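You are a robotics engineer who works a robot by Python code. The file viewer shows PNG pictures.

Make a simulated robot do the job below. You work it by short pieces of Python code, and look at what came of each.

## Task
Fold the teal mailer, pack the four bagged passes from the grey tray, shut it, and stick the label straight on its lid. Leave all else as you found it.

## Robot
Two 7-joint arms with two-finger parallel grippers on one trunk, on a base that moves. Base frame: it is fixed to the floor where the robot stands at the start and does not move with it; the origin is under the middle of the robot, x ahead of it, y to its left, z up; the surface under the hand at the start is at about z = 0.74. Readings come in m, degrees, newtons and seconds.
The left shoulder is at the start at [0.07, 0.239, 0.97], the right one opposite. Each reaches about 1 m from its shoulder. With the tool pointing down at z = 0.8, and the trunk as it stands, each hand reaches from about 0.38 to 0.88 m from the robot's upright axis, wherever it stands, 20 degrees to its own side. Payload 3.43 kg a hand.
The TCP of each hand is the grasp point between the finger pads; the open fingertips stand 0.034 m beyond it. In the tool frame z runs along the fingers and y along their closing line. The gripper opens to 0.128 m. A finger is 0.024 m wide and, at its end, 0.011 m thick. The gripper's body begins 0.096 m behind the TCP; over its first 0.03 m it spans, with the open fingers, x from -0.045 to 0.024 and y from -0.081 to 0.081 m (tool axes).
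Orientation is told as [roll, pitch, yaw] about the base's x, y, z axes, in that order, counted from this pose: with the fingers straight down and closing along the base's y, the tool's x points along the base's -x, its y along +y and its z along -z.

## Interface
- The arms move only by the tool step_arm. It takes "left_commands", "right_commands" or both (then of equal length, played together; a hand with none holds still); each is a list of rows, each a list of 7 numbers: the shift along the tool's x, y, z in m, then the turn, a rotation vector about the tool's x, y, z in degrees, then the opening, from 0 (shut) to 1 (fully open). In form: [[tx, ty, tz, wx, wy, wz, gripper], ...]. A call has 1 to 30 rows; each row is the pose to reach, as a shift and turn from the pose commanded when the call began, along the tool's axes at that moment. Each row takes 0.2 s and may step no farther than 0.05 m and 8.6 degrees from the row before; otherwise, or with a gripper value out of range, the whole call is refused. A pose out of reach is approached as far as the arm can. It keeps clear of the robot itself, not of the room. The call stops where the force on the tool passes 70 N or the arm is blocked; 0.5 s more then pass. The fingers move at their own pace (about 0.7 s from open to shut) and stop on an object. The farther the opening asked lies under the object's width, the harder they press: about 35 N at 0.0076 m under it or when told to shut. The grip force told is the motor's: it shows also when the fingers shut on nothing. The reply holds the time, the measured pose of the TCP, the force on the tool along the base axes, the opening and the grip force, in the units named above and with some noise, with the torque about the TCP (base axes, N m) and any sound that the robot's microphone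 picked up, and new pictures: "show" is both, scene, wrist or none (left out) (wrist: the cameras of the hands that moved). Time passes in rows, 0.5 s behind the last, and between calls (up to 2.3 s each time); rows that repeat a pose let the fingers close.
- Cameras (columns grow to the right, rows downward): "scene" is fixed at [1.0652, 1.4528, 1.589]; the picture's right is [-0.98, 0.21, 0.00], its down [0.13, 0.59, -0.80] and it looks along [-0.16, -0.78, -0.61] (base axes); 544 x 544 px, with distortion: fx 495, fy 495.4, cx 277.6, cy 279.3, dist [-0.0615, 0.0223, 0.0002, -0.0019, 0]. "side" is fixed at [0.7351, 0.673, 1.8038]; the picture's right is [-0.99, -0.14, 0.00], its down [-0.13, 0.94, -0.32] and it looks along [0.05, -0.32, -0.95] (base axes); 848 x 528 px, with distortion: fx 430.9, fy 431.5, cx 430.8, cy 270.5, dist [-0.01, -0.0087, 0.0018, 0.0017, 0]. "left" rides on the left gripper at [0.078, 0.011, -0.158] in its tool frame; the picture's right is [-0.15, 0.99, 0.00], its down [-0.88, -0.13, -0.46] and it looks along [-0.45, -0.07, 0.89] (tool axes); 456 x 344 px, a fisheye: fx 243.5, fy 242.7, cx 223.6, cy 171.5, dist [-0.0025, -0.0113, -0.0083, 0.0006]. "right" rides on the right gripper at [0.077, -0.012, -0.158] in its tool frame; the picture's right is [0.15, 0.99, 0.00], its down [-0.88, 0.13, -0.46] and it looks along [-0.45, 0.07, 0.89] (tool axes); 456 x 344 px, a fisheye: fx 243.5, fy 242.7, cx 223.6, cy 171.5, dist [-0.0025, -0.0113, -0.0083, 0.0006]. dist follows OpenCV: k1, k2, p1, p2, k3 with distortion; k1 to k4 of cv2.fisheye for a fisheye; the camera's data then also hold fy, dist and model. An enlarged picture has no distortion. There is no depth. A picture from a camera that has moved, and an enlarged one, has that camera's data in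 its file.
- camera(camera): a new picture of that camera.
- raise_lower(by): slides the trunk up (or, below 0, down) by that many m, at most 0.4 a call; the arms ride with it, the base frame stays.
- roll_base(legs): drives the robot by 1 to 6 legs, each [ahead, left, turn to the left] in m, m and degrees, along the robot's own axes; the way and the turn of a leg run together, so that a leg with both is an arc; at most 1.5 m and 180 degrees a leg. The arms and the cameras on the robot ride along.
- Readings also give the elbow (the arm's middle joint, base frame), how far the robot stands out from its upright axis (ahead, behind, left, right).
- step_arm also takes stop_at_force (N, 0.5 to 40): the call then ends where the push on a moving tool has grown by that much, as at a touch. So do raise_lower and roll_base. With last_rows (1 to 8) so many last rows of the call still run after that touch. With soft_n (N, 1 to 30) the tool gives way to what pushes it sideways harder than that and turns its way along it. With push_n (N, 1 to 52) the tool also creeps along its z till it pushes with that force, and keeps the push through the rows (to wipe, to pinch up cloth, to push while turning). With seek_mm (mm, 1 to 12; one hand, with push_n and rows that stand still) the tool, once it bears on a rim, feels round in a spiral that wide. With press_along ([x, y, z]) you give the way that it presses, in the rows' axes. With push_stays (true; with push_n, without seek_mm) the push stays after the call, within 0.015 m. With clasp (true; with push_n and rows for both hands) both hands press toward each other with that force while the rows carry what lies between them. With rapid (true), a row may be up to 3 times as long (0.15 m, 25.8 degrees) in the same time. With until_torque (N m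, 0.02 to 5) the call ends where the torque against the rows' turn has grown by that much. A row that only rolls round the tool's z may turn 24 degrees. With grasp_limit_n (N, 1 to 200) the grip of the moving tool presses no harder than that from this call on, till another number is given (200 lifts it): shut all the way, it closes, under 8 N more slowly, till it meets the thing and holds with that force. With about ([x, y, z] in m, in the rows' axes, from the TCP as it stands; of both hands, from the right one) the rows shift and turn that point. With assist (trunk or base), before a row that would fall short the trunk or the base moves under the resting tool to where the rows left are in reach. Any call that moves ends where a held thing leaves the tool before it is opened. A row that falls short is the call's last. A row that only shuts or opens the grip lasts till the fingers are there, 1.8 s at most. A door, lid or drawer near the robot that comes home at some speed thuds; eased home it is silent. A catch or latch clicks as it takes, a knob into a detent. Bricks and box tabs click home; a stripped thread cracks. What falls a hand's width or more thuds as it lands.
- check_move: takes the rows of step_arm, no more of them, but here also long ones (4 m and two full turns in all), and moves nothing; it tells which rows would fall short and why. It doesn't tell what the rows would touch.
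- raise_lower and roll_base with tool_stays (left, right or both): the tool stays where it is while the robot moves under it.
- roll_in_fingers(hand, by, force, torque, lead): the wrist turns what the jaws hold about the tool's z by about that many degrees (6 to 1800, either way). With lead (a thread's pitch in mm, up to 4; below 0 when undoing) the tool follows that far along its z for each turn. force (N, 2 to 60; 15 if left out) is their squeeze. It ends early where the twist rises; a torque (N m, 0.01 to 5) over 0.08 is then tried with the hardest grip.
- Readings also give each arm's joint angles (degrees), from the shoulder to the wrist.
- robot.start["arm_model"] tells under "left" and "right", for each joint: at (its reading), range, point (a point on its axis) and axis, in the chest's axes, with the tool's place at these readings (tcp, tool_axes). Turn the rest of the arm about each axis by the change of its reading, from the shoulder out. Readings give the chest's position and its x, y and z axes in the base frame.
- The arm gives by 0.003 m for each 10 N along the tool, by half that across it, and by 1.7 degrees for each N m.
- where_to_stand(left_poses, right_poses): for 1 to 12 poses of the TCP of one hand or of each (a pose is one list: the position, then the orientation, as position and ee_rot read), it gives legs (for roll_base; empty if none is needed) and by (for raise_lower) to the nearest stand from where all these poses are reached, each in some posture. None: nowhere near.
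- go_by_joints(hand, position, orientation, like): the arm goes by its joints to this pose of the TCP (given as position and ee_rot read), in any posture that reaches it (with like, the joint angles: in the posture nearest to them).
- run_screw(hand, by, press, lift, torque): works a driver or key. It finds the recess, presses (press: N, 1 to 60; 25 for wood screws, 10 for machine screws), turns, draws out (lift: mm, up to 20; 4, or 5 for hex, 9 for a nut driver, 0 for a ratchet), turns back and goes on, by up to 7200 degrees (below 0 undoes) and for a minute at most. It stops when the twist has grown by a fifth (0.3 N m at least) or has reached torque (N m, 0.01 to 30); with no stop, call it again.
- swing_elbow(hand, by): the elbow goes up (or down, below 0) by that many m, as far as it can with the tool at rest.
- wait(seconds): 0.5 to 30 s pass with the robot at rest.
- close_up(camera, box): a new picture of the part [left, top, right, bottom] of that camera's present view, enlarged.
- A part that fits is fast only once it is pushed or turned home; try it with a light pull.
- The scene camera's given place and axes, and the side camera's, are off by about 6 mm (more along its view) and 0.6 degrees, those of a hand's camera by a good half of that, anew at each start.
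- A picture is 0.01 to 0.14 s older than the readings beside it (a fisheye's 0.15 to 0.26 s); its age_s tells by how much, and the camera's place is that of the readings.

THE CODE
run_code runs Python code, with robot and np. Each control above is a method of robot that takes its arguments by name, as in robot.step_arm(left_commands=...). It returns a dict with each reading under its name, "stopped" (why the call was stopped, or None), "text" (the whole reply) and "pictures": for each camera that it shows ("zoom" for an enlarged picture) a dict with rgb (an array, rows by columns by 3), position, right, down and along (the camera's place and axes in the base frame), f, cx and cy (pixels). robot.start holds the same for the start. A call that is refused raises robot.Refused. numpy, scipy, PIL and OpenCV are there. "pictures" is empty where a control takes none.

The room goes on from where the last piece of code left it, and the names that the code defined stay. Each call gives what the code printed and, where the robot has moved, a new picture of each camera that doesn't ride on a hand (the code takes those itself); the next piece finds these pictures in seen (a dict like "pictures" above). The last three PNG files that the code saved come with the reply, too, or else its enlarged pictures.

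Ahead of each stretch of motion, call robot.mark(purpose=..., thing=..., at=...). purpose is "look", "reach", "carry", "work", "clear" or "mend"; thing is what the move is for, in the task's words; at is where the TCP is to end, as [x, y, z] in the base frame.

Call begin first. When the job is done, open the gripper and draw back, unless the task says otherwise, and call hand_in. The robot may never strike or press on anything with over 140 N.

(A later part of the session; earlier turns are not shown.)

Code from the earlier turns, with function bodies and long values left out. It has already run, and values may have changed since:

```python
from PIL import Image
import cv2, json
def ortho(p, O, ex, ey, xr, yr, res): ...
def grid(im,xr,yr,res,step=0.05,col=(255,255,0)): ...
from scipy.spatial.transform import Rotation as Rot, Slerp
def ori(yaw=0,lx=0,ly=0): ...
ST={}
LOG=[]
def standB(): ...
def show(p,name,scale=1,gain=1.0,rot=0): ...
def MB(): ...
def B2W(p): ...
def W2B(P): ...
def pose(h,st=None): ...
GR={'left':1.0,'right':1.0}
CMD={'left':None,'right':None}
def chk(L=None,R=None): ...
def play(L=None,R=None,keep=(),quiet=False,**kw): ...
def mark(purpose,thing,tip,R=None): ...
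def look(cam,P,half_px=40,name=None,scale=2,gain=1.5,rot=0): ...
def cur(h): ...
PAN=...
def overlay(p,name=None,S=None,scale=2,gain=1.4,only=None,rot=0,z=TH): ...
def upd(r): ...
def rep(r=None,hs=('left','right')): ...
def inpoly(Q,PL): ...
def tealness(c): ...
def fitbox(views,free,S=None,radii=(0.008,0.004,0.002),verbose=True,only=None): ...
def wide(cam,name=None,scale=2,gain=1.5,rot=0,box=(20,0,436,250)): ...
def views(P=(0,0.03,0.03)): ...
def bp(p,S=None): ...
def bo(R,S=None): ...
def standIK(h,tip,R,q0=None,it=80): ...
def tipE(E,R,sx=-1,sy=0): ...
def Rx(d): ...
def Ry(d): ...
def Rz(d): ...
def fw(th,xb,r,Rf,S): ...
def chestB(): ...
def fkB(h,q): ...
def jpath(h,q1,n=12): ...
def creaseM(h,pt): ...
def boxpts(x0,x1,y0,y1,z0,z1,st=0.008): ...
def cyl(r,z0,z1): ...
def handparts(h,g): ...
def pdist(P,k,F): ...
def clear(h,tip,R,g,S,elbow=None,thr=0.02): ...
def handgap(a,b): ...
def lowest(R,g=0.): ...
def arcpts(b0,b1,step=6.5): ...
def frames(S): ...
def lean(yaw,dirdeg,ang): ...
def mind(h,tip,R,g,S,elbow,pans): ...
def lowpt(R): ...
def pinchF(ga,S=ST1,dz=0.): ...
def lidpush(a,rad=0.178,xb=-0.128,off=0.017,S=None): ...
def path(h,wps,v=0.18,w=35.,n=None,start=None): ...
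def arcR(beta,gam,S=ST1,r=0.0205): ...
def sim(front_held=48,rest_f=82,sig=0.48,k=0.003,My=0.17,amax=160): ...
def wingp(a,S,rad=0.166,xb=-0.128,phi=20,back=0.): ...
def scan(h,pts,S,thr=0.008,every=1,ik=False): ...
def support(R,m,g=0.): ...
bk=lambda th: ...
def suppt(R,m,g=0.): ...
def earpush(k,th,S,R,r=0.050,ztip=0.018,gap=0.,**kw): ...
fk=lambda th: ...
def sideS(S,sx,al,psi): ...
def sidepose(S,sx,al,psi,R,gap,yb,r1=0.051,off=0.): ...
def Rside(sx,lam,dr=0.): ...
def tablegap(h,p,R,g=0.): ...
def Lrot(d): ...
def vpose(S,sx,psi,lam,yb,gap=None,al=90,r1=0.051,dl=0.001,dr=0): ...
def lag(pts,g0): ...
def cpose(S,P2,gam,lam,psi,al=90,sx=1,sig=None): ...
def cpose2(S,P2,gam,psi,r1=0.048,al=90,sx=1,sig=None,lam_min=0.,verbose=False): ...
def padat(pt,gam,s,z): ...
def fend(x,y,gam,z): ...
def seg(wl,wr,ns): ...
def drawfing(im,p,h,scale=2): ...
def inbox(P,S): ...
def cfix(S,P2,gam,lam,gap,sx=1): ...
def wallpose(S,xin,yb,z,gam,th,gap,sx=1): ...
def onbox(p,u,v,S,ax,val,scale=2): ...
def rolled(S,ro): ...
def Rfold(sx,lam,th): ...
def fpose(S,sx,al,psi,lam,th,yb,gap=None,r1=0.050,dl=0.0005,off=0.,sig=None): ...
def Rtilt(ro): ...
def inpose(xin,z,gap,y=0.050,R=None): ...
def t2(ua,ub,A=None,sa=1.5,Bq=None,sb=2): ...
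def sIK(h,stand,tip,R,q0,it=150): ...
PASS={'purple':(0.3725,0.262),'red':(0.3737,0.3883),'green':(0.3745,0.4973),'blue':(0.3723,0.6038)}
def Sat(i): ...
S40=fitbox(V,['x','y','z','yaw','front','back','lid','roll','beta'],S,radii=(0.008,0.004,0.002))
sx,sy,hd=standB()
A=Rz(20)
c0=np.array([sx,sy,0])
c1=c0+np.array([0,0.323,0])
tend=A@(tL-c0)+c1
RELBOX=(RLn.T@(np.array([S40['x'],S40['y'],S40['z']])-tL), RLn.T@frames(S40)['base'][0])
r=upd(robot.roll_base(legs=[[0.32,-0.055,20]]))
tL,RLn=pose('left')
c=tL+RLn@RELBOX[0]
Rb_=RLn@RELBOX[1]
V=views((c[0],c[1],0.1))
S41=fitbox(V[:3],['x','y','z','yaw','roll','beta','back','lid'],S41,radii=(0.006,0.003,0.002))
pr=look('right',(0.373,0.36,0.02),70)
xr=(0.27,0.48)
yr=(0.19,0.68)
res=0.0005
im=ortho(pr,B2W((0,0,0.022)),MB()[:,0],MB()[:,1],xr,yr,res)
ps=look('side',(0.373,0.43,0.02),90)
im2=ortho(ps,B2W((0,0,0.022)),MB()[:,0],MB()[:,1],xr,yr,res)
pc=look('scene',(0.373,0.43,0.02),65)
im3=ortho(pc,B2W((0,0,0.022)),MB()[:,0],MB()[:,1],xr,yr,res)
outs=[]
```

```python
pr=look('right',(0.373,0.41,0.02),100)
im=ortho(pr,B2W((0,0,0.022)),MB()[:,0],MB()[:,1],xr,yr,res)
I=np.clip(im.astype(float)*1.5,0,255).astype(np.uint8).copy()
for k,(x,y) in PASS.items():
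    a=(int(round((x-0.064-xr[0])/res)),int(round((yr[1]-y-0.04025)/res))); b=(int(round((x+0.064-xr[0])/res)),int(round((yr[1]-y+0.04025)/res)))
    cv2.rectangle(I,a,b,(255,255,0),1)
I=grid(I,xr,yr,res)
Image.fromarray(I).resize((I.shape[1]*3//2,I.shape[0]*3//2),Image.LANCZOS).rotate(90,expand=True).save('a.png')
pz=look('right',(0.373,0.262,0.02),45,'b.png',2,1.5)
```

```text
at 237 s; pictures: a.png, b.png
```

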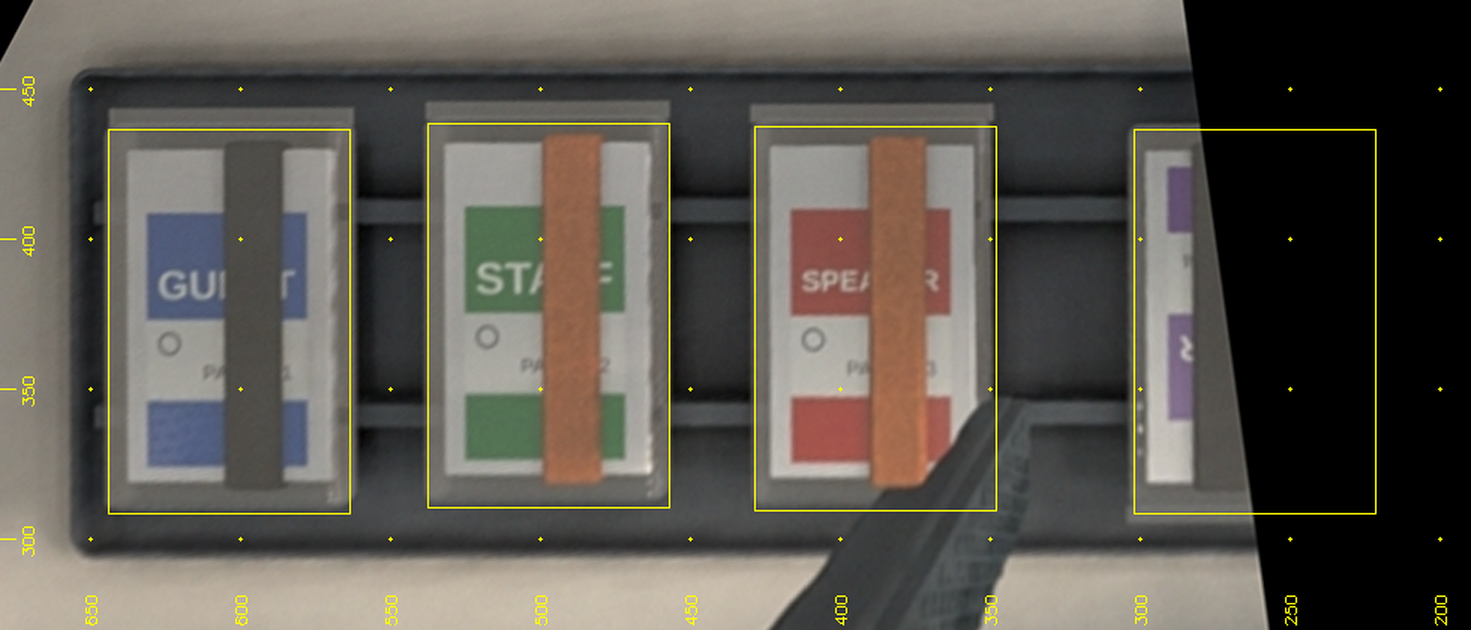

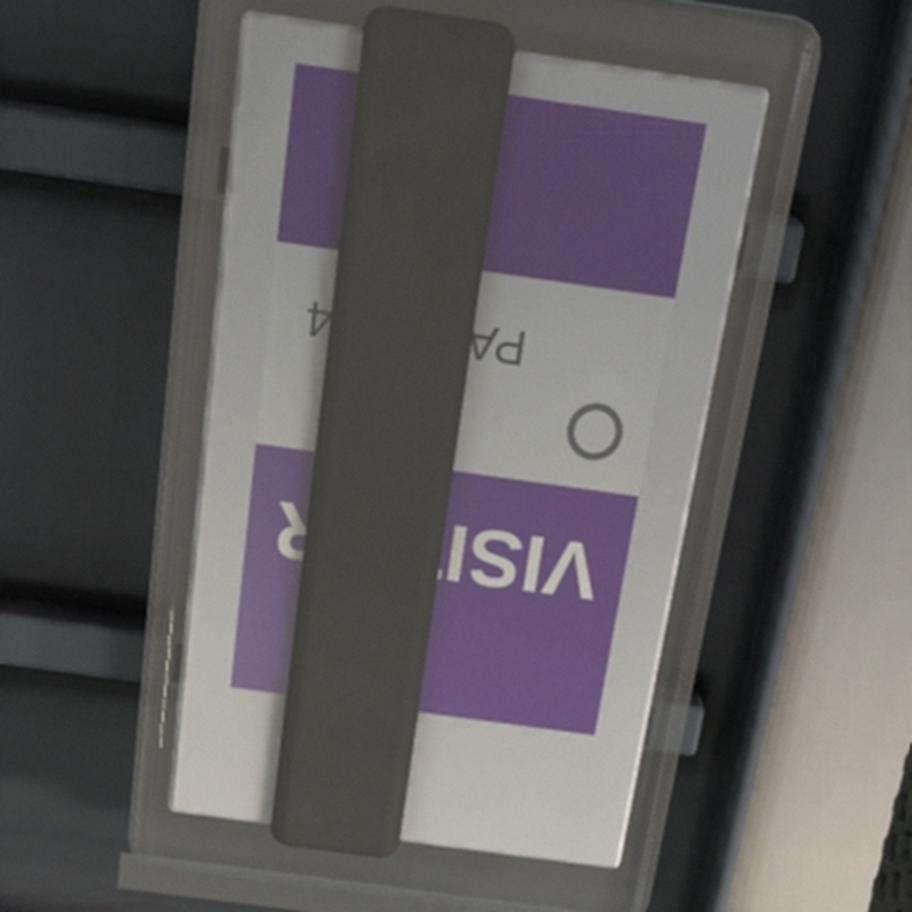

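```python
PASS.update(purple=(0.3728,0.2628),red=(0.3742,0.3892),green=(0.3750,0.4977),blue=(0.3728,0.6033))
S42=dict(S41); S42.update(z=0.,roll=0.,beta=0.)
def rounded(wps,start,rad=0.04,k=4):
    "round the corners of a way; wps: (tip,R,g,v)"
    P=[start]+list(wps); out=[]
    for i in range(1,len(P)-1):
        a,b,c=P[i-1],P[i],P[i+1]
        la=np.linalg.norm(np.array(b[0])-a[0]); lc=np.linalg.norm(np.array(c[0])-b[0]); r_=b[4] if len(b)>4 else rad
        if r_<=0 or la<1e-4 or lc<1e-4: out.append(b[:4]); continue
        ta=min(r_/la,0.5); tc=min(r_/lc,0.5)
        def mix(u,v,t): return (np.array(u[0])*(1-t)+np.array(v[0])*t,Slerp([0,1],Rot.from_matrix([u[1],v[1]]))(t).as_matrix(),u[2]*(1-t)+v[2]*t)
        A_=mix(b,a,ta); C_=mix(b,c,tc)
        for j in range(k+1):
            t=j/k; out.append((*mix(mix(A_,b,t),mix(b,C_,t),t),b[3]*(1-t)+c[3]*t))
    out.append(P[-1][:4]); return out
def flow(h,wps,start=None,g0=None,rad=0.04,w=40.,n=None):
    p,R=start if start is not None else cur(h); old=GR[h]
    if g0 is not None: GR[h]=g0
    try: return path(h,rounded(wps,(p,R,GR[h]),rad),w=w,start=(p,R),n=n)
    finally: GR[h]=old
RP_=ori(90,0,0); RBx=ori(90+S42['yaw'],0,0); ZG=0.0153
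def ptip(k): return np.array([*PASS[k],ZG])
def btip(i): return bp((0.015,-0.008,0.0053+0.0083*i),S42)
def up(p,z): return np.array([p[0],p[1],z])
def carry(k,i,g=0.):
    p=ptip(k); b=btip(i); w=[(up(p,0.045),RP_,g,0.12,0.015)]
    via=bp((0.245,-0.02 if k!='purple' else -0.065,0.112),S42)
    w+=[(via,ori(90+S42['yaw']*0.8,0,0),g,0.22,0.05),(up(b,0.108),RBx,g,0.22,0.02),(b+[0,0,0.012],RBx,g,0.14,0),(b,RBx,g,0.04)]
    return flow('right',w,start=(p,RP_),g0=g)
def back(i,k,g=0.72):
    p=ptip(k); b=btip(i); via=bp((0.22,-0.02,0.108),S42)
    w=[(up(b,0.106),RBx,g,0.16,0.02),(via,ori(90+S42['yaw']*0.8,0,0),g,0.23,0.05),(up(p,0.06),RP_,g,0.23,0.02),(up(p,0.032),RP_,g,0.10,0),(p,RP_,g,0.05)]
    return flow('right',w,start=(b,RBx),g0=g)
PP=boxpts(-.070,.070,-.0405,.0405,-.0067,.0018,.01)
def passgap(pts,S):
    F=frames(S); out=[]
    for p,R,g in pts:
        P=PP@R.T+p; d={k:pdist(P,k,F).min() for k in PAN if k!='base'}; k=min(d,key=d.get); out.append('%s %d'%(k,d[k]*1000))
    return out
tL,RLn=pose('left'); Lset=(tL-[0,0,0.0068],RLn,0.)
names=['purple','red','green','blue']
for i,k in enumerate(names):
    c=carry(k,i); print(k,len(c),passgap(c,S42))
    scan('right',[(p,R,0.63) for p,R,g in c],S42,thr=0.012,every=3,ik=True)
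    print('handgap',min(handgap(Lset,(p,R,0.72)) for p,R,g in c[-8:]))
for i,k in enumerate(names[1:]):
    c=back(i,k); print('back',k,len(c),[clear('right',p,R,g,S42,None,0.012) for p,R,g in c])
```

```text
purple 14 ['oR 129', 'oR 105', 'oR 75', 'oR 45', 'oR 27', 'oR 27', 'oR 26', 'oR 25', 'sR 28', 'sR 25', 'iR 24', 'iR 24', 'iR 24', 'iR 24']
0 [371. 263.  40.] 0.63 [  71   61 -102  123   66  -72   -3] 0.0 [0.69 0.22 0.43] []
3 [270. 273. 107.] 0.63 [ 77  48 -96 121  74 -81 -10] 0.0 [0.6  0.27 0.44] []
6 [145. 263. 110.] 0.63 [ 79  31 -97 112  76 -82  -5] 0.0 [0.48 0.3  0.43] []
9 [ 51. 256.  82.] 0.63 [ 77  18 -98  99  76 -81  -6] 0.0 [0.38 0.3  0.41] []
12 [ 51. 256.  13.] 0.63 [ 69  17 -97  94  69 -79  -8] 0.0 [0.38 0.28 0.36] ['finger-base 10']
13 [ 51. 256.   5.] 0.63 [ 68  17 -96  93  68 -79  -9] 0.0 [0.38 0.28 0.35] ['finger-base 2', 'finger-table 5']
handgap 19
red 14 ['wR 158', 'wR 121', 'wR 81', 'wR 54', 'oR 35', 'oR 27', 'oR 26', 'oR 25', 'oR 25', 'sR 26', 'iR 25', 'iR 24', 'iR 24', 'iR 24']
0 [372. 388.  41.] 0.63 [  74   55 -100  100   77  -70  -22] 0.0 [0.65 0.24 0.43] []
3 [281. 327. 102.] 0.63 [ 77  49 -95 112  76 -80 -18] 0.0 [0.61 0.27 0.44] []
6 [160. 286. 110.] 0.63 [ 79  33 -96 110  77 -82  -9] 0.0 [0.49 0.3  0.43] []
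9 [ 51. 256.  93.] 0.63 [ 78  18 -97 100  77 -81  -5] 0.0 [0.38 0.3  0.42] []
12 [ 51. 256.  21.] 0.63 [ 70  17 -98  94  70 -79  -8] 0.0 [0.38 0.29 0.37] []
13 [ 51. 256.  14.] 0.63 [ 69  17 -96  94  69 -79  -9] 0.0 [0.38 0.28 0.36] ['finger-base 11']
handgap 24
green 16 ['wR 174', 'wR 143', 'wR 116', 'wR 90', 'wR 61', 'wR 45', 'oR 35', 'oR 27', 'oR 26', 'oR 26', 'oR 25', 'sR 28', 'iR 25', 'iR 24', 'iR 24', 'iR 24']
0 [374. 496.  39.] 0.63 [ 75  47 -98  76  84 -70 -40] 0.0 [0.6  0.27 0.43] []
3 [318. 398.  82.] 0.63 [ 75  50 -93 100  78 -78 -27] 0.0 [0.62 0.26 0.43] []
6 [241. 310. 111.] 0.63 [ 77  44 -94 113  76 -82 -15] 0.0 [0.57 0.28 0.44] []
9 [122. 275. 109.] 0.63 [ 79  28 -96 107  77 -82  -7] 0.0 [0.45 0.31 0.43] []
12 [ 51. 256.  71.] 0.63 [ 76  18 -97  98  75 -81  -6] 0.0 [0.38 0.3  0.4 ] []
15 [ 51. 256.  22.] 0.63 [ 70  17 -97  94  70 -79  -8] 0.0 [0.38 0.29 0.37] []
handgap 29
blue 17 ['wR 232', 'wR 193', 'wR 154', 'wR 120', 'wR 95', 'wR 73', 'wR 49', 'wR 43', 'oR 29', 'oR 27', 'oR 26', 'oR 25', 'iR 27', 'sR 25', 'iR 24', 'iR 24', 'iR 24']
0 [372. 600.  41.] 0.63 [ 75  32 -93  38  91 -73 -64] 0.0 [0.48 0.3  0.41] []
3 [331. 484.  73.] 0.63 [ 74  45 -91  80  81 -77 -40] 0.0 [0.58 0.27 0.42] []
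6 [289. 364. 101.] 0.63 [ 75  49 -91 106  77 -81 -24] 0.0 [0.61 0.27 0.43] []
9 [188. 294. 110.] 0.63 [ 78  37 -95 111  76 -83 -11] 0.0 [0.52 0.29 0.43] []
12 [ 64. 259. 107.] 0.63 [ 79  20 -97 102  78 -82  -5] 0.0 [0.39 0.3  0.43] []
15 [ 51. 256.  38.] 0.63 [ 72  17 -98  96  72 -79  -7] 0.0 [0.38 0.29 0.38] []
16 [ 51. 256.  30.] 0.63 [ 71  17 -97  95  71 -80  -8] 0.0 [0.38 0.29 0.37] []
handgap 35
back red 14 [['finger-front 9'], [], [], [], [], [], [], [], [], [], [], [], ['finger-tray 0'], ['finger-tray 0']]
back green 15 [['finger-front 10'], [], [], [], [], [], [], [], [], [], [], [], [], ['finger-tray 0'], ['finger-tray 0']]
back blue 17 [[], [], [], [], [], [], [], [], [], [], [], [], [], [], [], ['finger-tray 0'], ['finger-tray 0']]
at 237 s; pictures: none, as the robot has not moved
```

```python
p=ptip('purple')
Rr_=flow('right',[(up(p,0.05),RP_,0.72,0.18,0.02),(up(p,0.030),RP_,0.72,0.10,0),(p,RP_,0.72,0.05)])
Lr=path('left',[Lset],v=0.012,n=len(Rr_))
print(len(Lr),len(Rr_))
mark('reach','purple bagged pass',p,RP_)
r=play(Lr,Rr_,keep=['left','right'])
pz=look('right',(0.373,0.262,0.02),80,'a.png',2,1.4)
```

```text
5 5
t 238.9 stopped: None
  L tip [-93.3 268.9  12.5] z [-0.244  0.712 -0.659] y [-0.947 -0.321  0.003] F [0.2 0.4 0.7] M [-0.01 -0.06 -0.03] w 0.009 19.5 q [ 44  33 -87 114  -3 -81  87] elb [-0.31 -0.1   0.24]
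  R tip [372.7 259.6  16. ] z [-0.003  0.002 -1.   ] y [-0.002 -1.    -0.002] F [0.1 0.  0.3] M [ 0.01 -0.02 -0.05] w 0.0921 0.0 q [  84   57 -123  122   64  -60    3] elb [0.66 0.24 0.47]
at 239 s; pictures: scene, side, a.png
```

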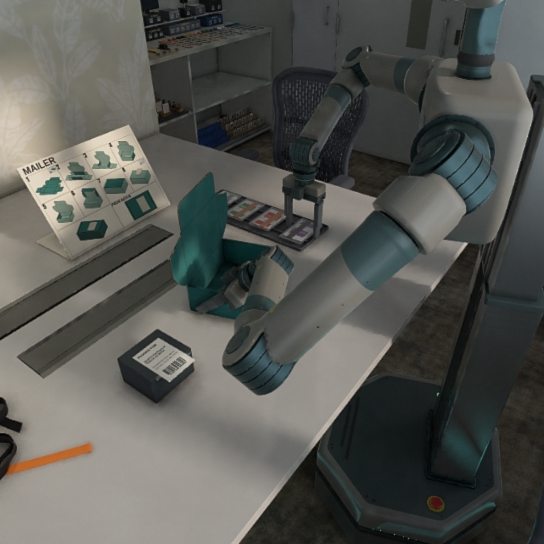

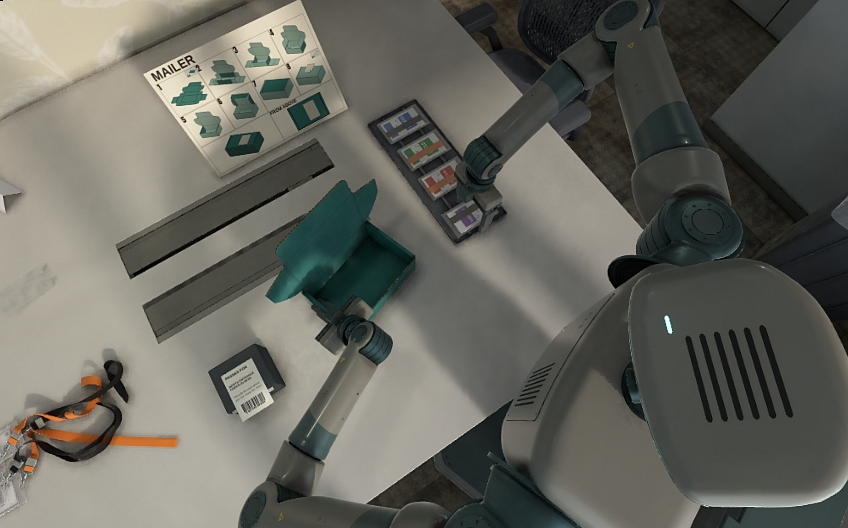

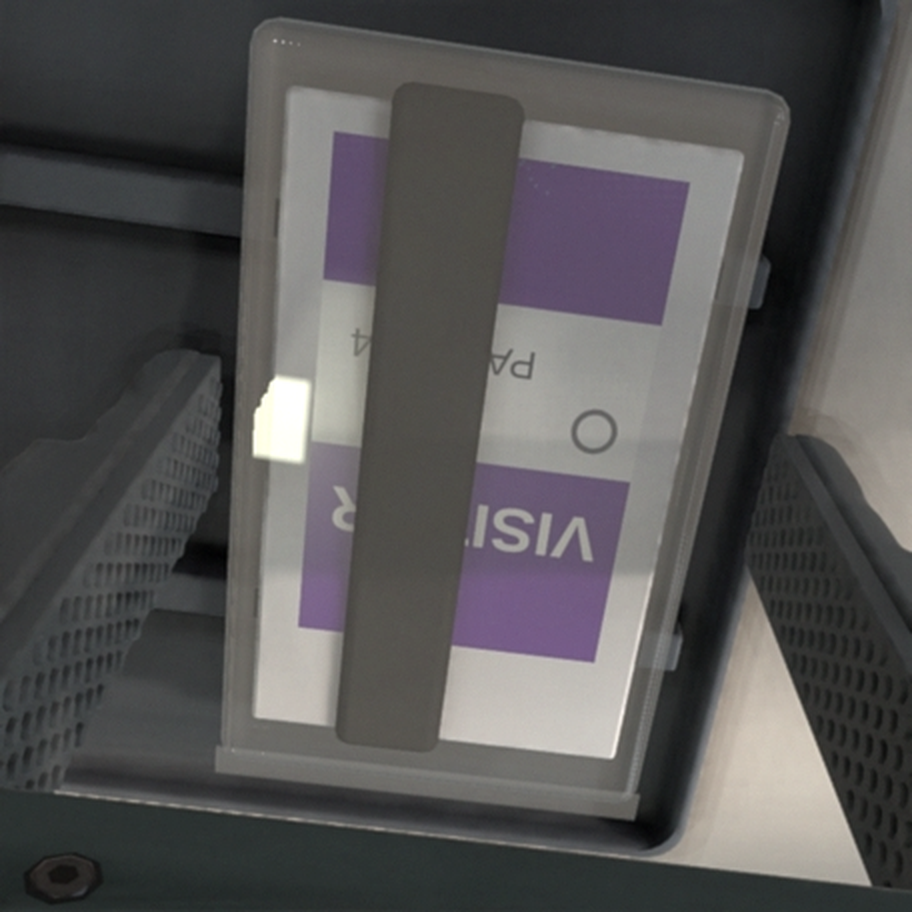

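```python
def campose(h):
    p=robot.camera(camera=h)['pictures'][h]; return W2B(p['position']),p
for h in('right','left'):
    X=np.array([campose(h)[0] for i in range(4)]); print(h,(X*1000).round(2))
    tip,R=pose(h); print(((tip-0.034*R[:,2]+R@np.array([0.077,-0.012,-0.158] if h=='right' else [0.078,0.011,-0.158]))*1000).round(2))
print(ST['robot x, y, heading'],ST['chest position'],standB())
print(LOG[-2]); print(LOG[-1])
```

```text
right [[452.37 269.96 205.1 ]
 [452.37 269.96 205.1 ]
 [452.37 269.96 205.1 ]
 [452.37 269.96 205.1 ]]
[450.37 271.15 207.75]
left [[-40.59  80.12  83.5 ]
 [-40.59  80.12  83.5 ]
 [-40.59  80.12  83.5 ]
 [-40.59  80.12  83.5 ]]
[-40.62  79.99  80.32]
[0.464, 0.6381, -28.4] [0.4682, 0.6385, 1.2505] (np.float64(0.22189741915065223), np.float64(-0.2616303351006195), np.float64(19.988604863103546))
clock: 236.9
left_position: [1.0303, 0.4624, 0.7827]
left_ee_rot: [0.8, -48.7, -30.3]
left_wrist_force: [-0.6, 0.2, -0.4]
left_moment: [0.08, -0.06, -0.02]
left_grip_width: 0.009
left_gripper_force: 20.0
left_joint angles: [44.4, 32.9, -87.0, 115.3, -3.0, -81.6, 86.7]
left_elbow: [0.9707, 0.873, 0.9844]
right_position: [0.7052, 0.1391, 0.9077]
right_ee_rot: [0.0, -0.2, 41.5]
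right_wrist_force: [-0.2, 0.0, 0.4]
right_moment: [0.03, -0.01, 0.01]
right_grip_width: 0.0921
right_gripper_force: 0.0
right_joint angles: [100.5, 61.2, -123.2, 128.7, 78.2, -67.9, -1.6]
right_elbow: [0.4415, -0.0298, 1.2758]
trunk travel left (down, up): [-0.732, 0.208]
robot x, y, heading: [0.464, 0.6382, -28.4]
stands out: [0.616, 0.299, 0.512, 0.683]
chest position: [0.469, 0.6377, 1.2511]
chest axes: [[0.8789, -0.477, -0.0042], [0.477, 0.8789, 0.0009], [0.0032, -0.0027, 1.0]]
clock: 238.9
left_position: [1.0297, 0.4633, 0.7749]
left_ee_rot: [0.3, -48.8, -29.9]
left_wrist_force: [0.1, -0.4, 0.7]
left_moment: [-0.03, 0.05, -0.03]
left_grip_width: 0.009
left_gripper_force: 19.5
left_joint angles: [43.9, 32.9, -87.0, 114.5, -3.4, -80.7, 87.1]
left_elbow: [0.9677, 0.875, 0.983]
right_position: [0.6973, 0.1482, 0.79]
right_ee_rot: [-0.1, -0.2, 41.5]
right_wrist_force: [-0.1, -0.1, 0.3]
right_moment: [-0.02, 0.01, -0.05]
right_grip_width: 0.0921
right_gripper_force: 0.0
right_joint angles: [83.7, 57.2, -123.0, 121.7, 63.9, -60.0, 2.6]
right_elbow: [0.469, -0.0258, 1.2066]
left joints allow a turn about the tool's z of: [310.0, -160.0]
right joints allow a turn about the tool's z of: [180.0, -180.0]
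trunk travel left (down, up): [-0.732, 0.208]
robot x, y, heading: [0.464, 0.6381, -28.4]
stands out: [0.616, 0.299, 0.512, 0.668]
chest position: [0.4682, 0.6385, 1.2505]
chest axes: [[0.8788, -0.4771, -0.0034], [0.4771, 0.8789, 0.0008], [0.0026, -0.0023, 1.0]]
at 239 s; pictures: none, as the robot has not moved
```

```python
CMD['right']=(np.array([0.3728,0.2600,0.0157]),CMD['right'][1])
p=ptip('purple')
r=play(None,[(p,RP_,0.72),(p,RP_,0.)],keep=['right'],grasp_limit_n=12)
pz=look('right',(0.373,0.262,0.02),80,'a.png',2,1.4)
```

```text
t 240.6 stopped: None
  R tip [372.1 263.   16.1] z [ 0.  0. -1.] y [-0.002 -1.     0.   ] F [ 1.2 -0.3 -0.4] M [0.03 0.   0.01] w 0.0796 10.0 q [  84   57 -123  121   64  -60    2] elb [0.66 0.24 0.47]
at 241 s; pictures: scene, side, a.png
```

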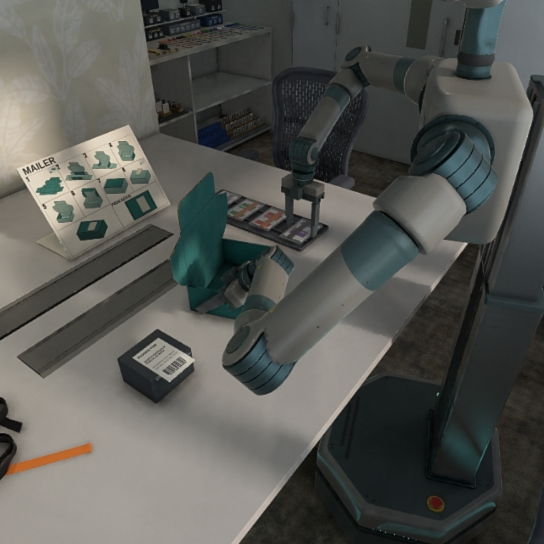

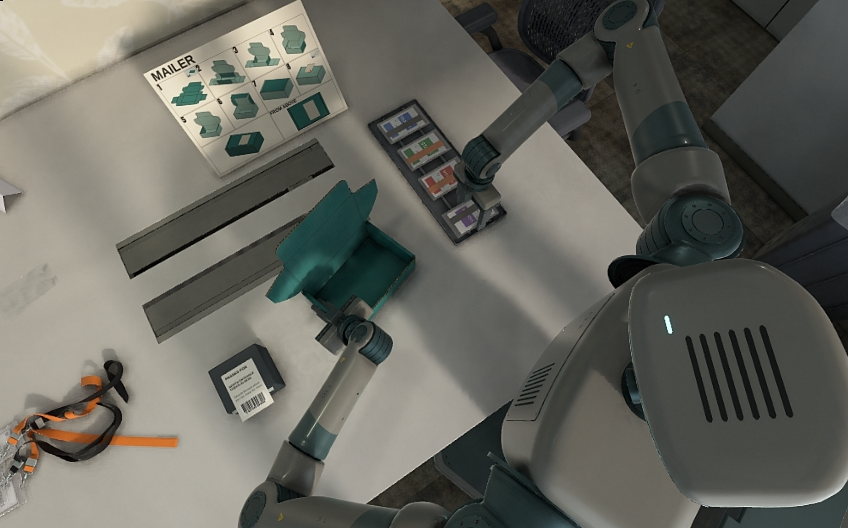

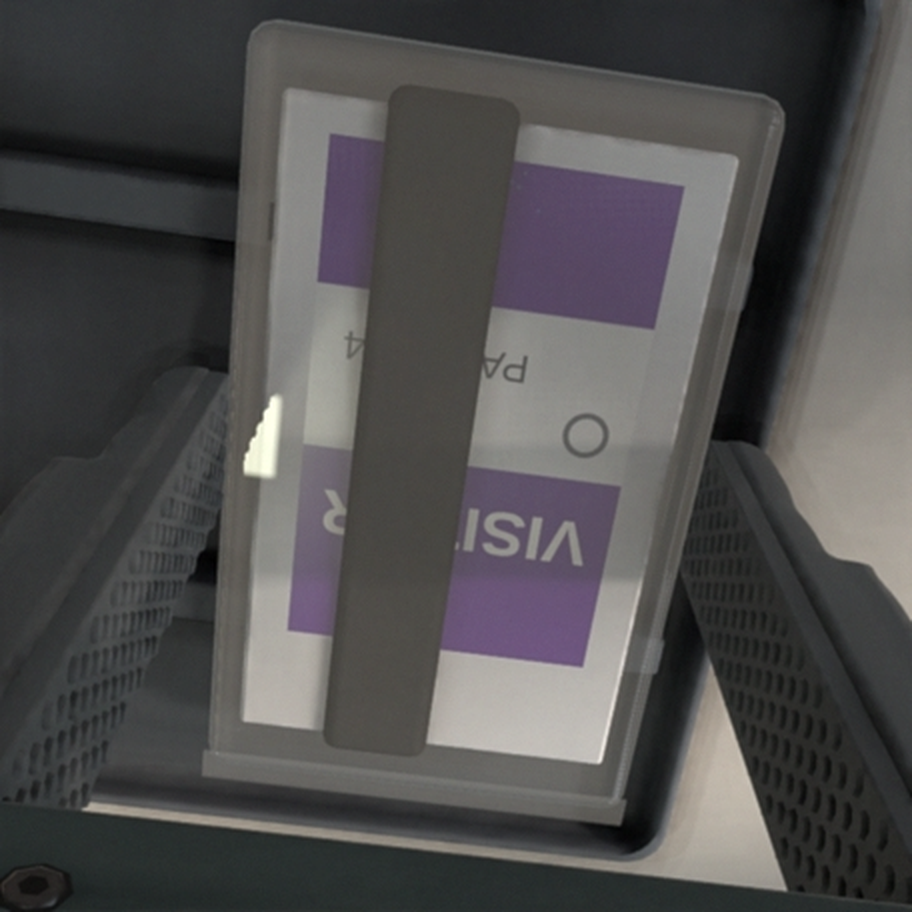

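```python
V=[look('side',(0.034,0.258,0.1),130),look('scene',(0.034,0.258,0.1),120),wide('left')]
S42=fitbox(V,['x','y','z','yaw','back','lid'],S42,radii=(0.004,0.002)); 
assert abs(S42['x']-0.034)<0.004 and abs(S42['y']-0.258)<0.004
S42['z']=0.
RBx=ori(90+S42['yaw'],0,0)
c=carry('purple',0); r=chk(None,c)
if 'short' not in r['text'].lower() or 'no row' in r['text'].lower():
    mark('carry','purple bagged pass',c[-1][0],RBx)
    r=play(None,c,keep=['right'])
    pz=wide('right','a.png',2,1.6)
```

```text
fit {'x': '33.9(0.1)', 'y': '257.9(0.1)', 'z': '1.1(0.1)', 'yaw': '18.8(0.0)', 'back': '88.7(0.2)', 'lid': '-0.3(0.3)'} n 1033 med 0.87
check: every row is in reach
t 244.3 stopped: None
  R tip [ 48.  256.    6.7] z [-0.004  0.006 -1.   ] y [ 0.315 -0.949 -0.007] F [-1.1 -0.5  0.3] M [-0.01 -0.04  0.02] w 0.0796 9.3 q [  81   14 -115   95   77  -64   -3] elb [0.35 0.3  0.43]
at 244 s; pictures: scene, side, a.png
```

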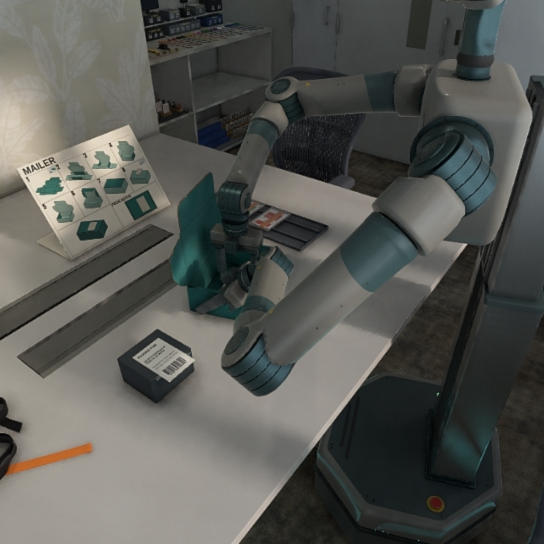

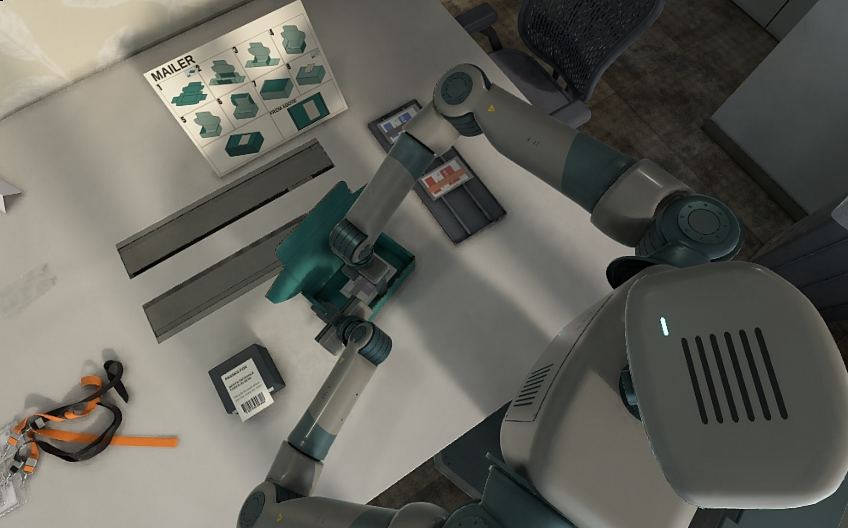

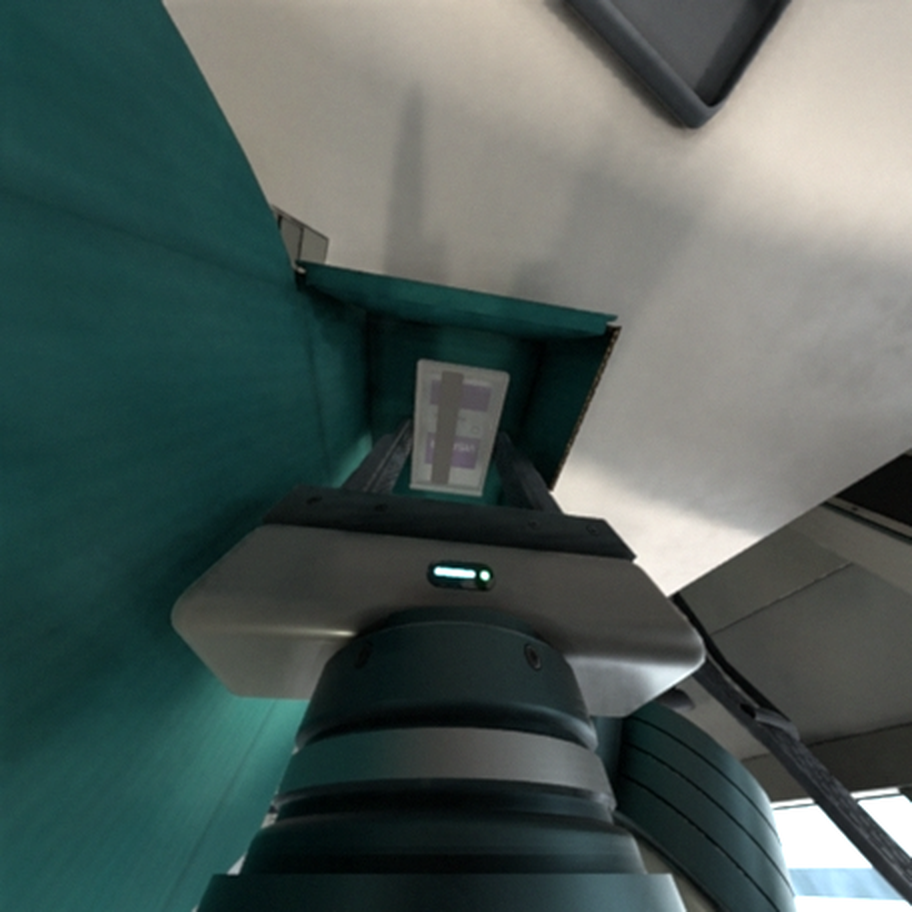

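```python
def release_and_reach(i,k):
    p0,R0_=cur('right')
    mark('reach',k+' bagged pass',ptip(k),RP_)
    c=[(p0,R0_,0.72)]+back(i,k)
    r=chk(None,c); assert 'every row is in reach' in r['text']
    return play(None,c,keep=['right'])
r=release_and_reach(0,'red')
pz=look('right',(*PASS['red'],0.02),80,'a.png',1.5,1.4)
ps=look('side',(0.034,0.258,0.03),70,'b.png',1.2,1.8)
```

```text
check: every row is in reach
t 248.7 stopped: None
  R tip [373.2 389.6  16.1] z [ 0.002  0.    -1.   ] y [ 0.003 -1.     0.   ] F [0.2 1.  0.2] M [ 0.02 -0.01  0.01] w 0.0923 0.0 q [  85   52 -119   99   81  -58  -20] elb [0.63 0.26 0.47]
at 249 s; pictures: scene, side, a.png, b.png
```

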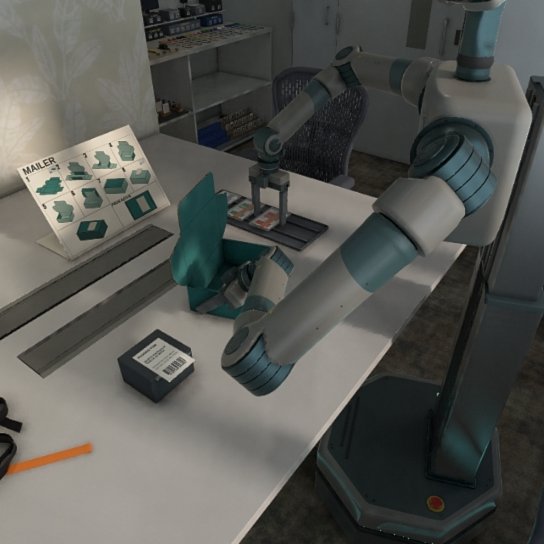

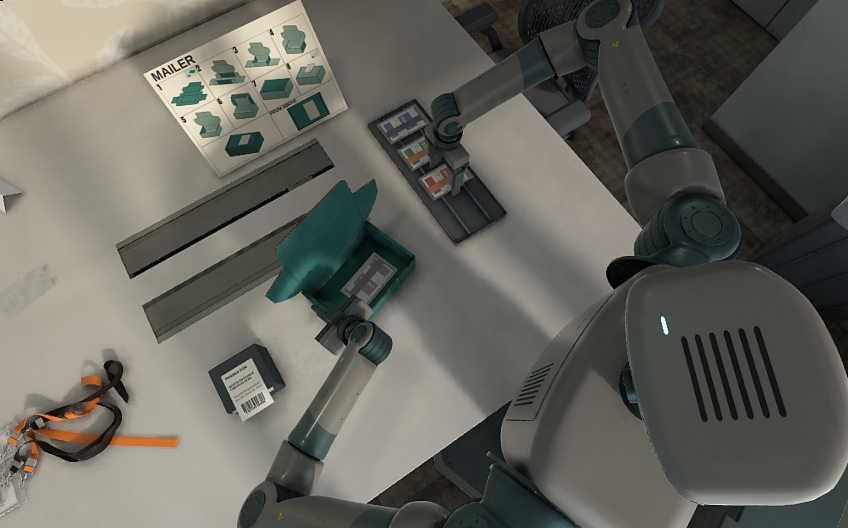

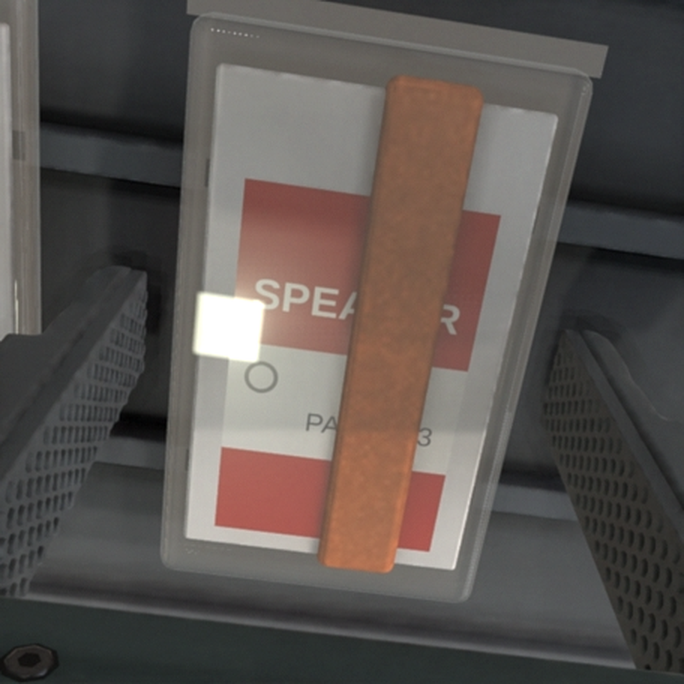

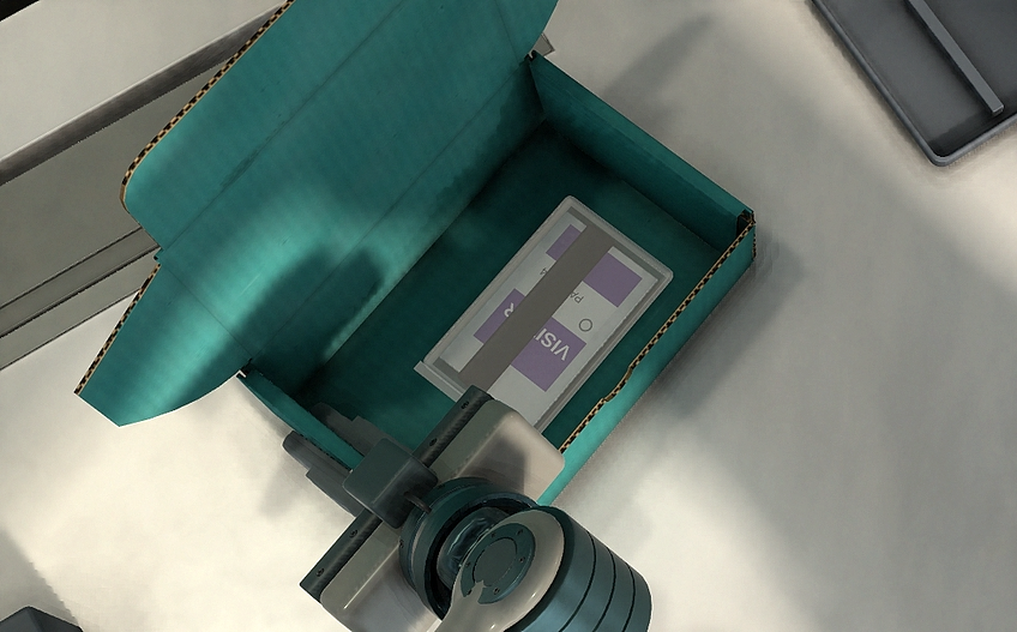

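```python
def grip_and_carry(k,i):
    p=ptip(k)
    r=play(None,[(p,RP_,0.)],keep=['right'])
    assert 0.076<ST['right_grip_width']<0.083, 'grip'
    c=carry(k,i); r=chk(None,c); assert 'every row is in reach' in r['text']
    mark('carry',k+' bagged pass',c[-1][0],RBx)
    return play(None,c,keep=['right'])
r=grip_and_carry('red',1)
pz=look('right',btip(1),90,'a.png',1.5,2.2)
```

```text
t 250.0 stopped: None
  R tip [370.7 390.5  13.7] z [-0.005  0.002 -1.   ] y [ 0.002 -1.    -0.002] F [-0.1 -0.1  0.1] M [-0.01 -0.01 -0.03] w 0.0792 9.8 q [  85   53 -119   99   81  -58  -20] elb [0.63 0.26 0.47]
check: every row is in reach
t 253.3 stopped: None
  R tip [ 45.7 255.6  15.1] z [-0.001  0.003 -1.   ] y [ 0.32  -0.947 -0.003] F [0.7 0.5 5. ] M [-0.08 -0.04  0.05] w 0.0792 9.6 q [  82   14 -114   96   79  -65   -3] elb [0.35 0.3  0.44]
at 253 s; pictures: scene, side, a.png
```

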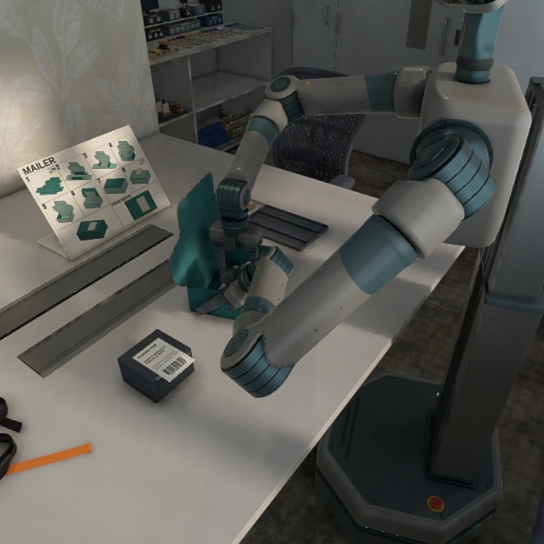

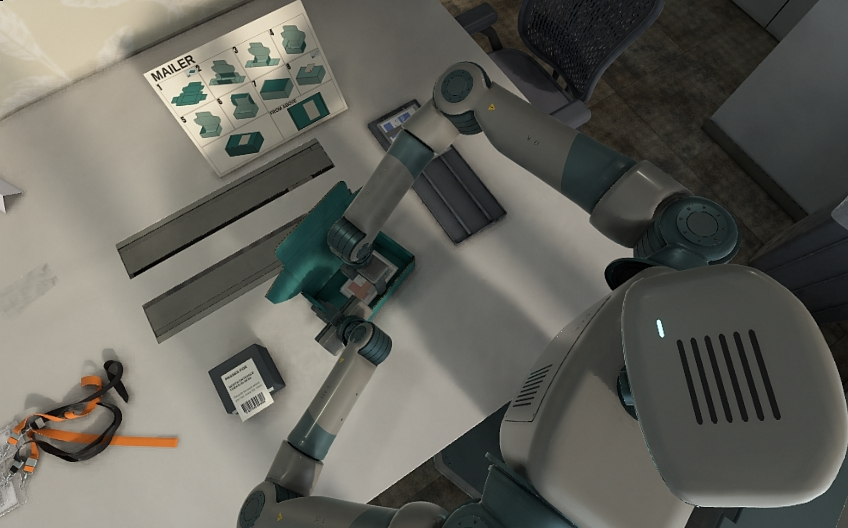

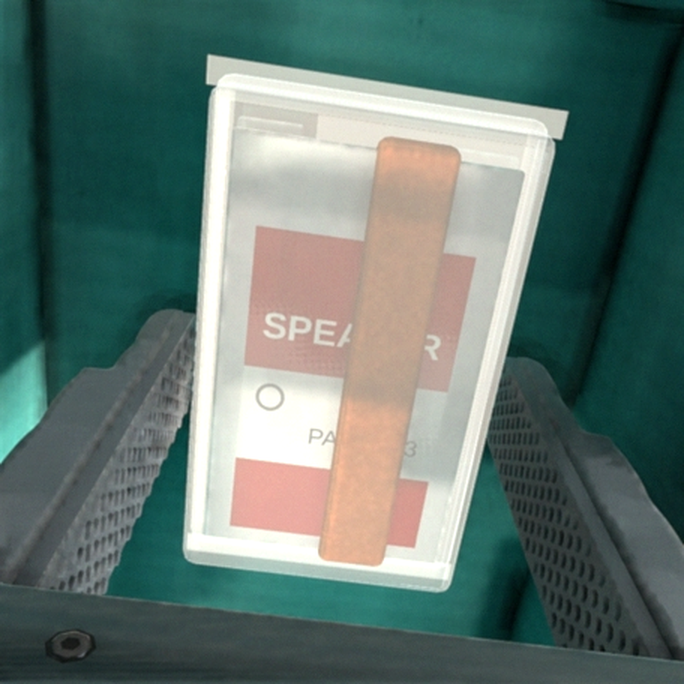

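```python
print(standB(),ST['chest position'],ST['chest axes']); rep()
import re
for t in LOG[-7:]:
    d={l.split(':')[0]:l.split(':',1)[1] for l in t.split('\n') if ':' in l}
    print(d['clock'],d['robot x, y, heading'],d['chest position'],d['chest axes'][:28],(W2B(eval(d['left_position']))*1000).round(1),(W2B(eval(d['right_position']))*1000).round(1))
print(CMD['right'][0])
```

```text
(np.float64(0.22189741915065223), np.float64(-0.2616303351006195), np.float64(19.988604863103546)) [0.4693, 0.6397, 1.2433] [[0.8789, -0.477, -0.0038], [0.477, 0.8789, -0.0007], [0.0037, -0.0012, 1.0]]
  L tip [-95.1 269.   13.3] z [-0.242  0.71  -0.661] y [-0.947 -0.322  0.001] F [-0.3  1.2  0.1] M [-0.12 -0.12  0.03] w 0.009 19.8 q [ 44  33 -87 115  -3 -81  87] elb [-0.31 -0.1   0.24]
  R tip [ 45.7 255.6  15.1] z [-0.001  0.003 -1.   ] y [ 0.32  -0.947 -0.003] F [0.7 0.5 5. ] M [-0.08 -0.04  0.05] w 0.0792 9.6 q [  82   14 -114   96   79  -65   -3] elb [0.35 0.3  0.44]
 236.9  [0.464, 0.6382, -28.4]  [0.469, 0.6377, 1.2511]  [[0.8789, -0.477, -0.0042], [-84.8 245.8  42.7] [372.9 271.6 167.7]
 238.9  [0.464, 0.6381, -28.4]  [0.4682, 0.6385, 1.2505]  [[0.8788, -0.4771, -0.0034] [-85.  244.7  34.9] [372.8 259.6  50. ]
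 240.6  [0.464, 0.6381, -28.4]  [0.4681, 0.6385, 1.2505]  [[0.8788, -0.4771, -0.0034] [-85.  244.7  35. ] [372.1 263.   50.1]
 244.3  [0.464, 0.6381, -28.4]  [0.4694, 0.6397, 1.2489]  [[0.8788, -0.4771, -0.0041] [-86.9 244.8  35.2] [ 48.2 255.8  40.7]
 248.7  [0.464, 0.6381, -28.4]  [0.4686, 0.6373, 1.2471]  [[0.8789, -0.4771, -0.0037] [-84.7 245.2  36.4] [373.1 389.6  50.1]
 250.0  [0.464, 0.6381, -28.4]  [0.4686, 0.6373, 1.2471]  [[0.8788, -0.4771, -0.0037] [-84.6 245.3  36.4] [370.9 390.4  47.7]
 253.3  [0.464, 0.6381, -28.4]  [0.4693, 0.6397, 1.2433]  [[0.8789, -0.477, -0.0038], [-86.9 244.8  35.8] [ 45.8 255.5  49.1]
[0.0507 0.2552 0.0136]
at 253 s; pictures: none, as the robot has not moved
```

```python
def btip(i): return bp((0.015,-0.008,[0.0053,0.0150,0.0275,0.038][i]),S42)
ZG=0.016
r=release_and_reach(1,'green')
pz=look('right',(*PASS['green'],0.02),80,'a.png',1.5,1.4)
ps=look('side',(0.034,0.258,0.03),70,'b.png',1.2,1.8)
```

```text
check: every row is in reach
t 258.5 stopped: None
  R tip [370.9 497.5  16.4] z [-0.002  0.    -1.   ] y [-0.002 -1.    -0.   ] F [ 0.2 -0.1 -0.4] M [-0.04  0.03  0.01] w 0.0926 0.0 q [  83   45 -113   75   92  -61  -40] elb [0.58 0.28 0.45]
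at 258 s; pictures: scene, side, a.png, b.png
```

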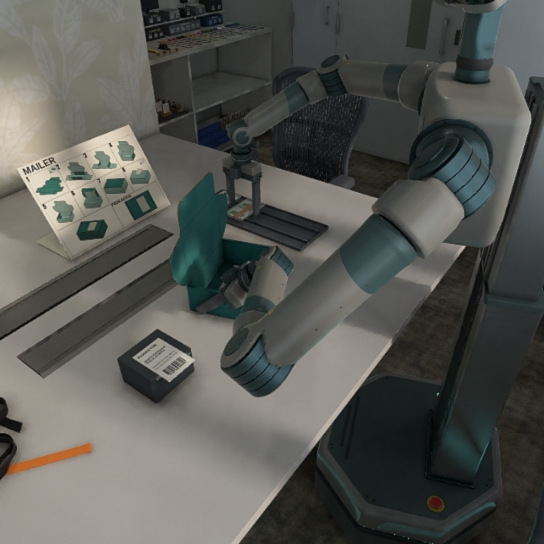

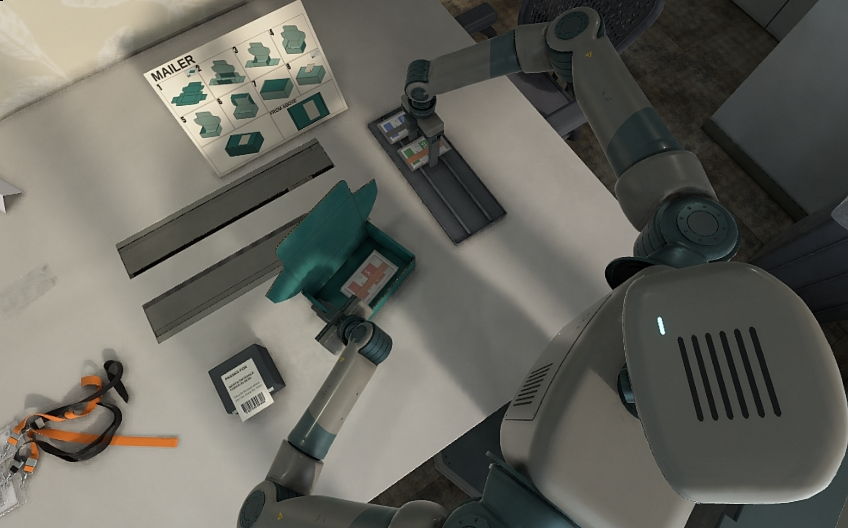

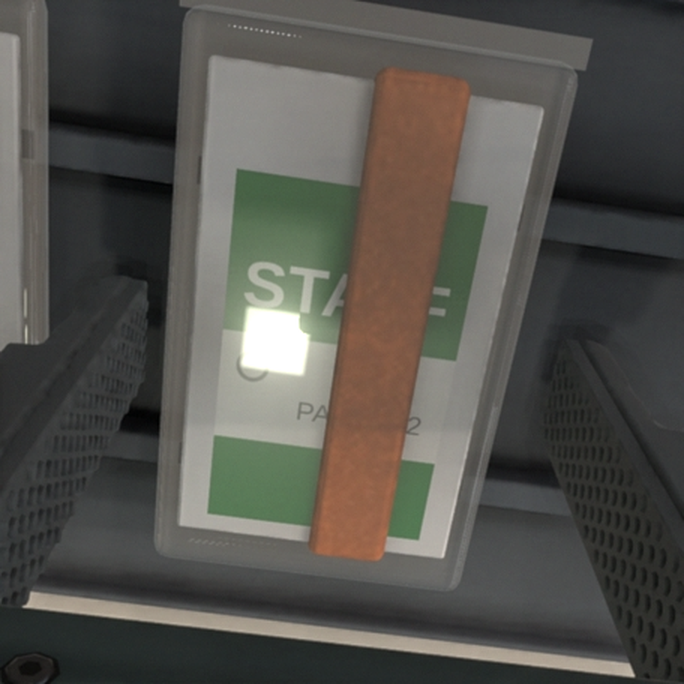

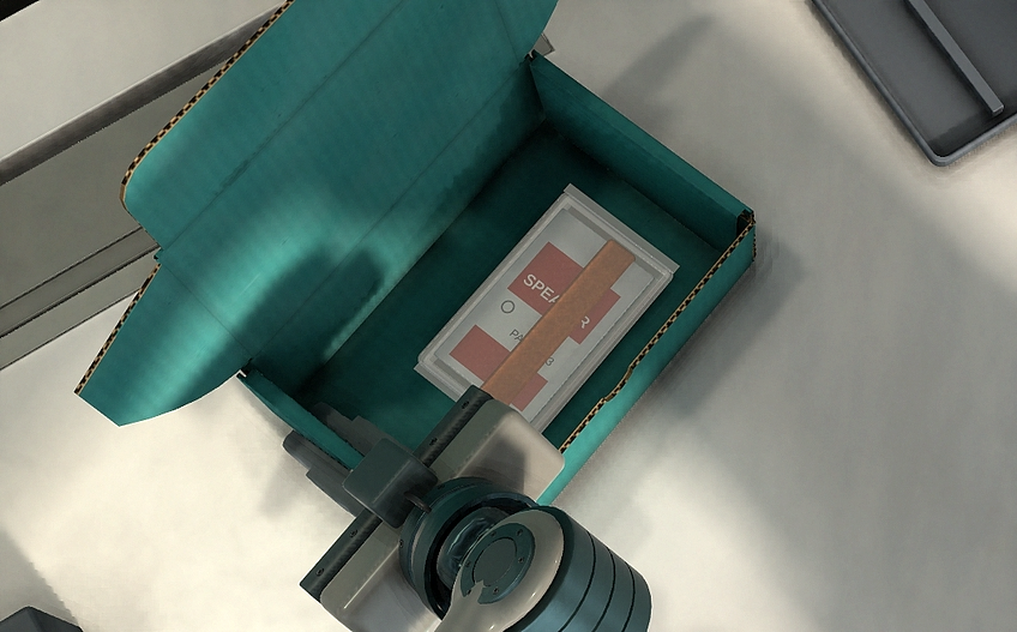

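```python
r=grip_and_carry('green',2)
pz=look('right',btip(2),90,'a.png',1.5,1.3)
```

```text
t 259.8 stopped: None
  R tip [371.3 496.4  17.9] z [-0.002 -0.002 -1.   ] y [-0.002 -1.     0.002] F [0.  0.  0.1] M [ 0.03 -0.03  0.02] w 0.0794 10.4 q [  83   45 -113   75   92  -61  -40] elb [0.58 0.28 0.45]
check: every row is in reach
t 263.7 stopped: None
  R tip [ 46.9 254.9  28. ] z [-0.001  0.002 -1.   ] y [ 0.324 -0.946 -0.002] F [ 1.2 -0.9 -0.3] M [-0.02  0.04 -0.01] w 0.0794 9.3 q [  84   14 -114   97   80  -66   -3] elb [0.35 0.31 0.44]
at 264 s; pictures: scene, side, a.png
```

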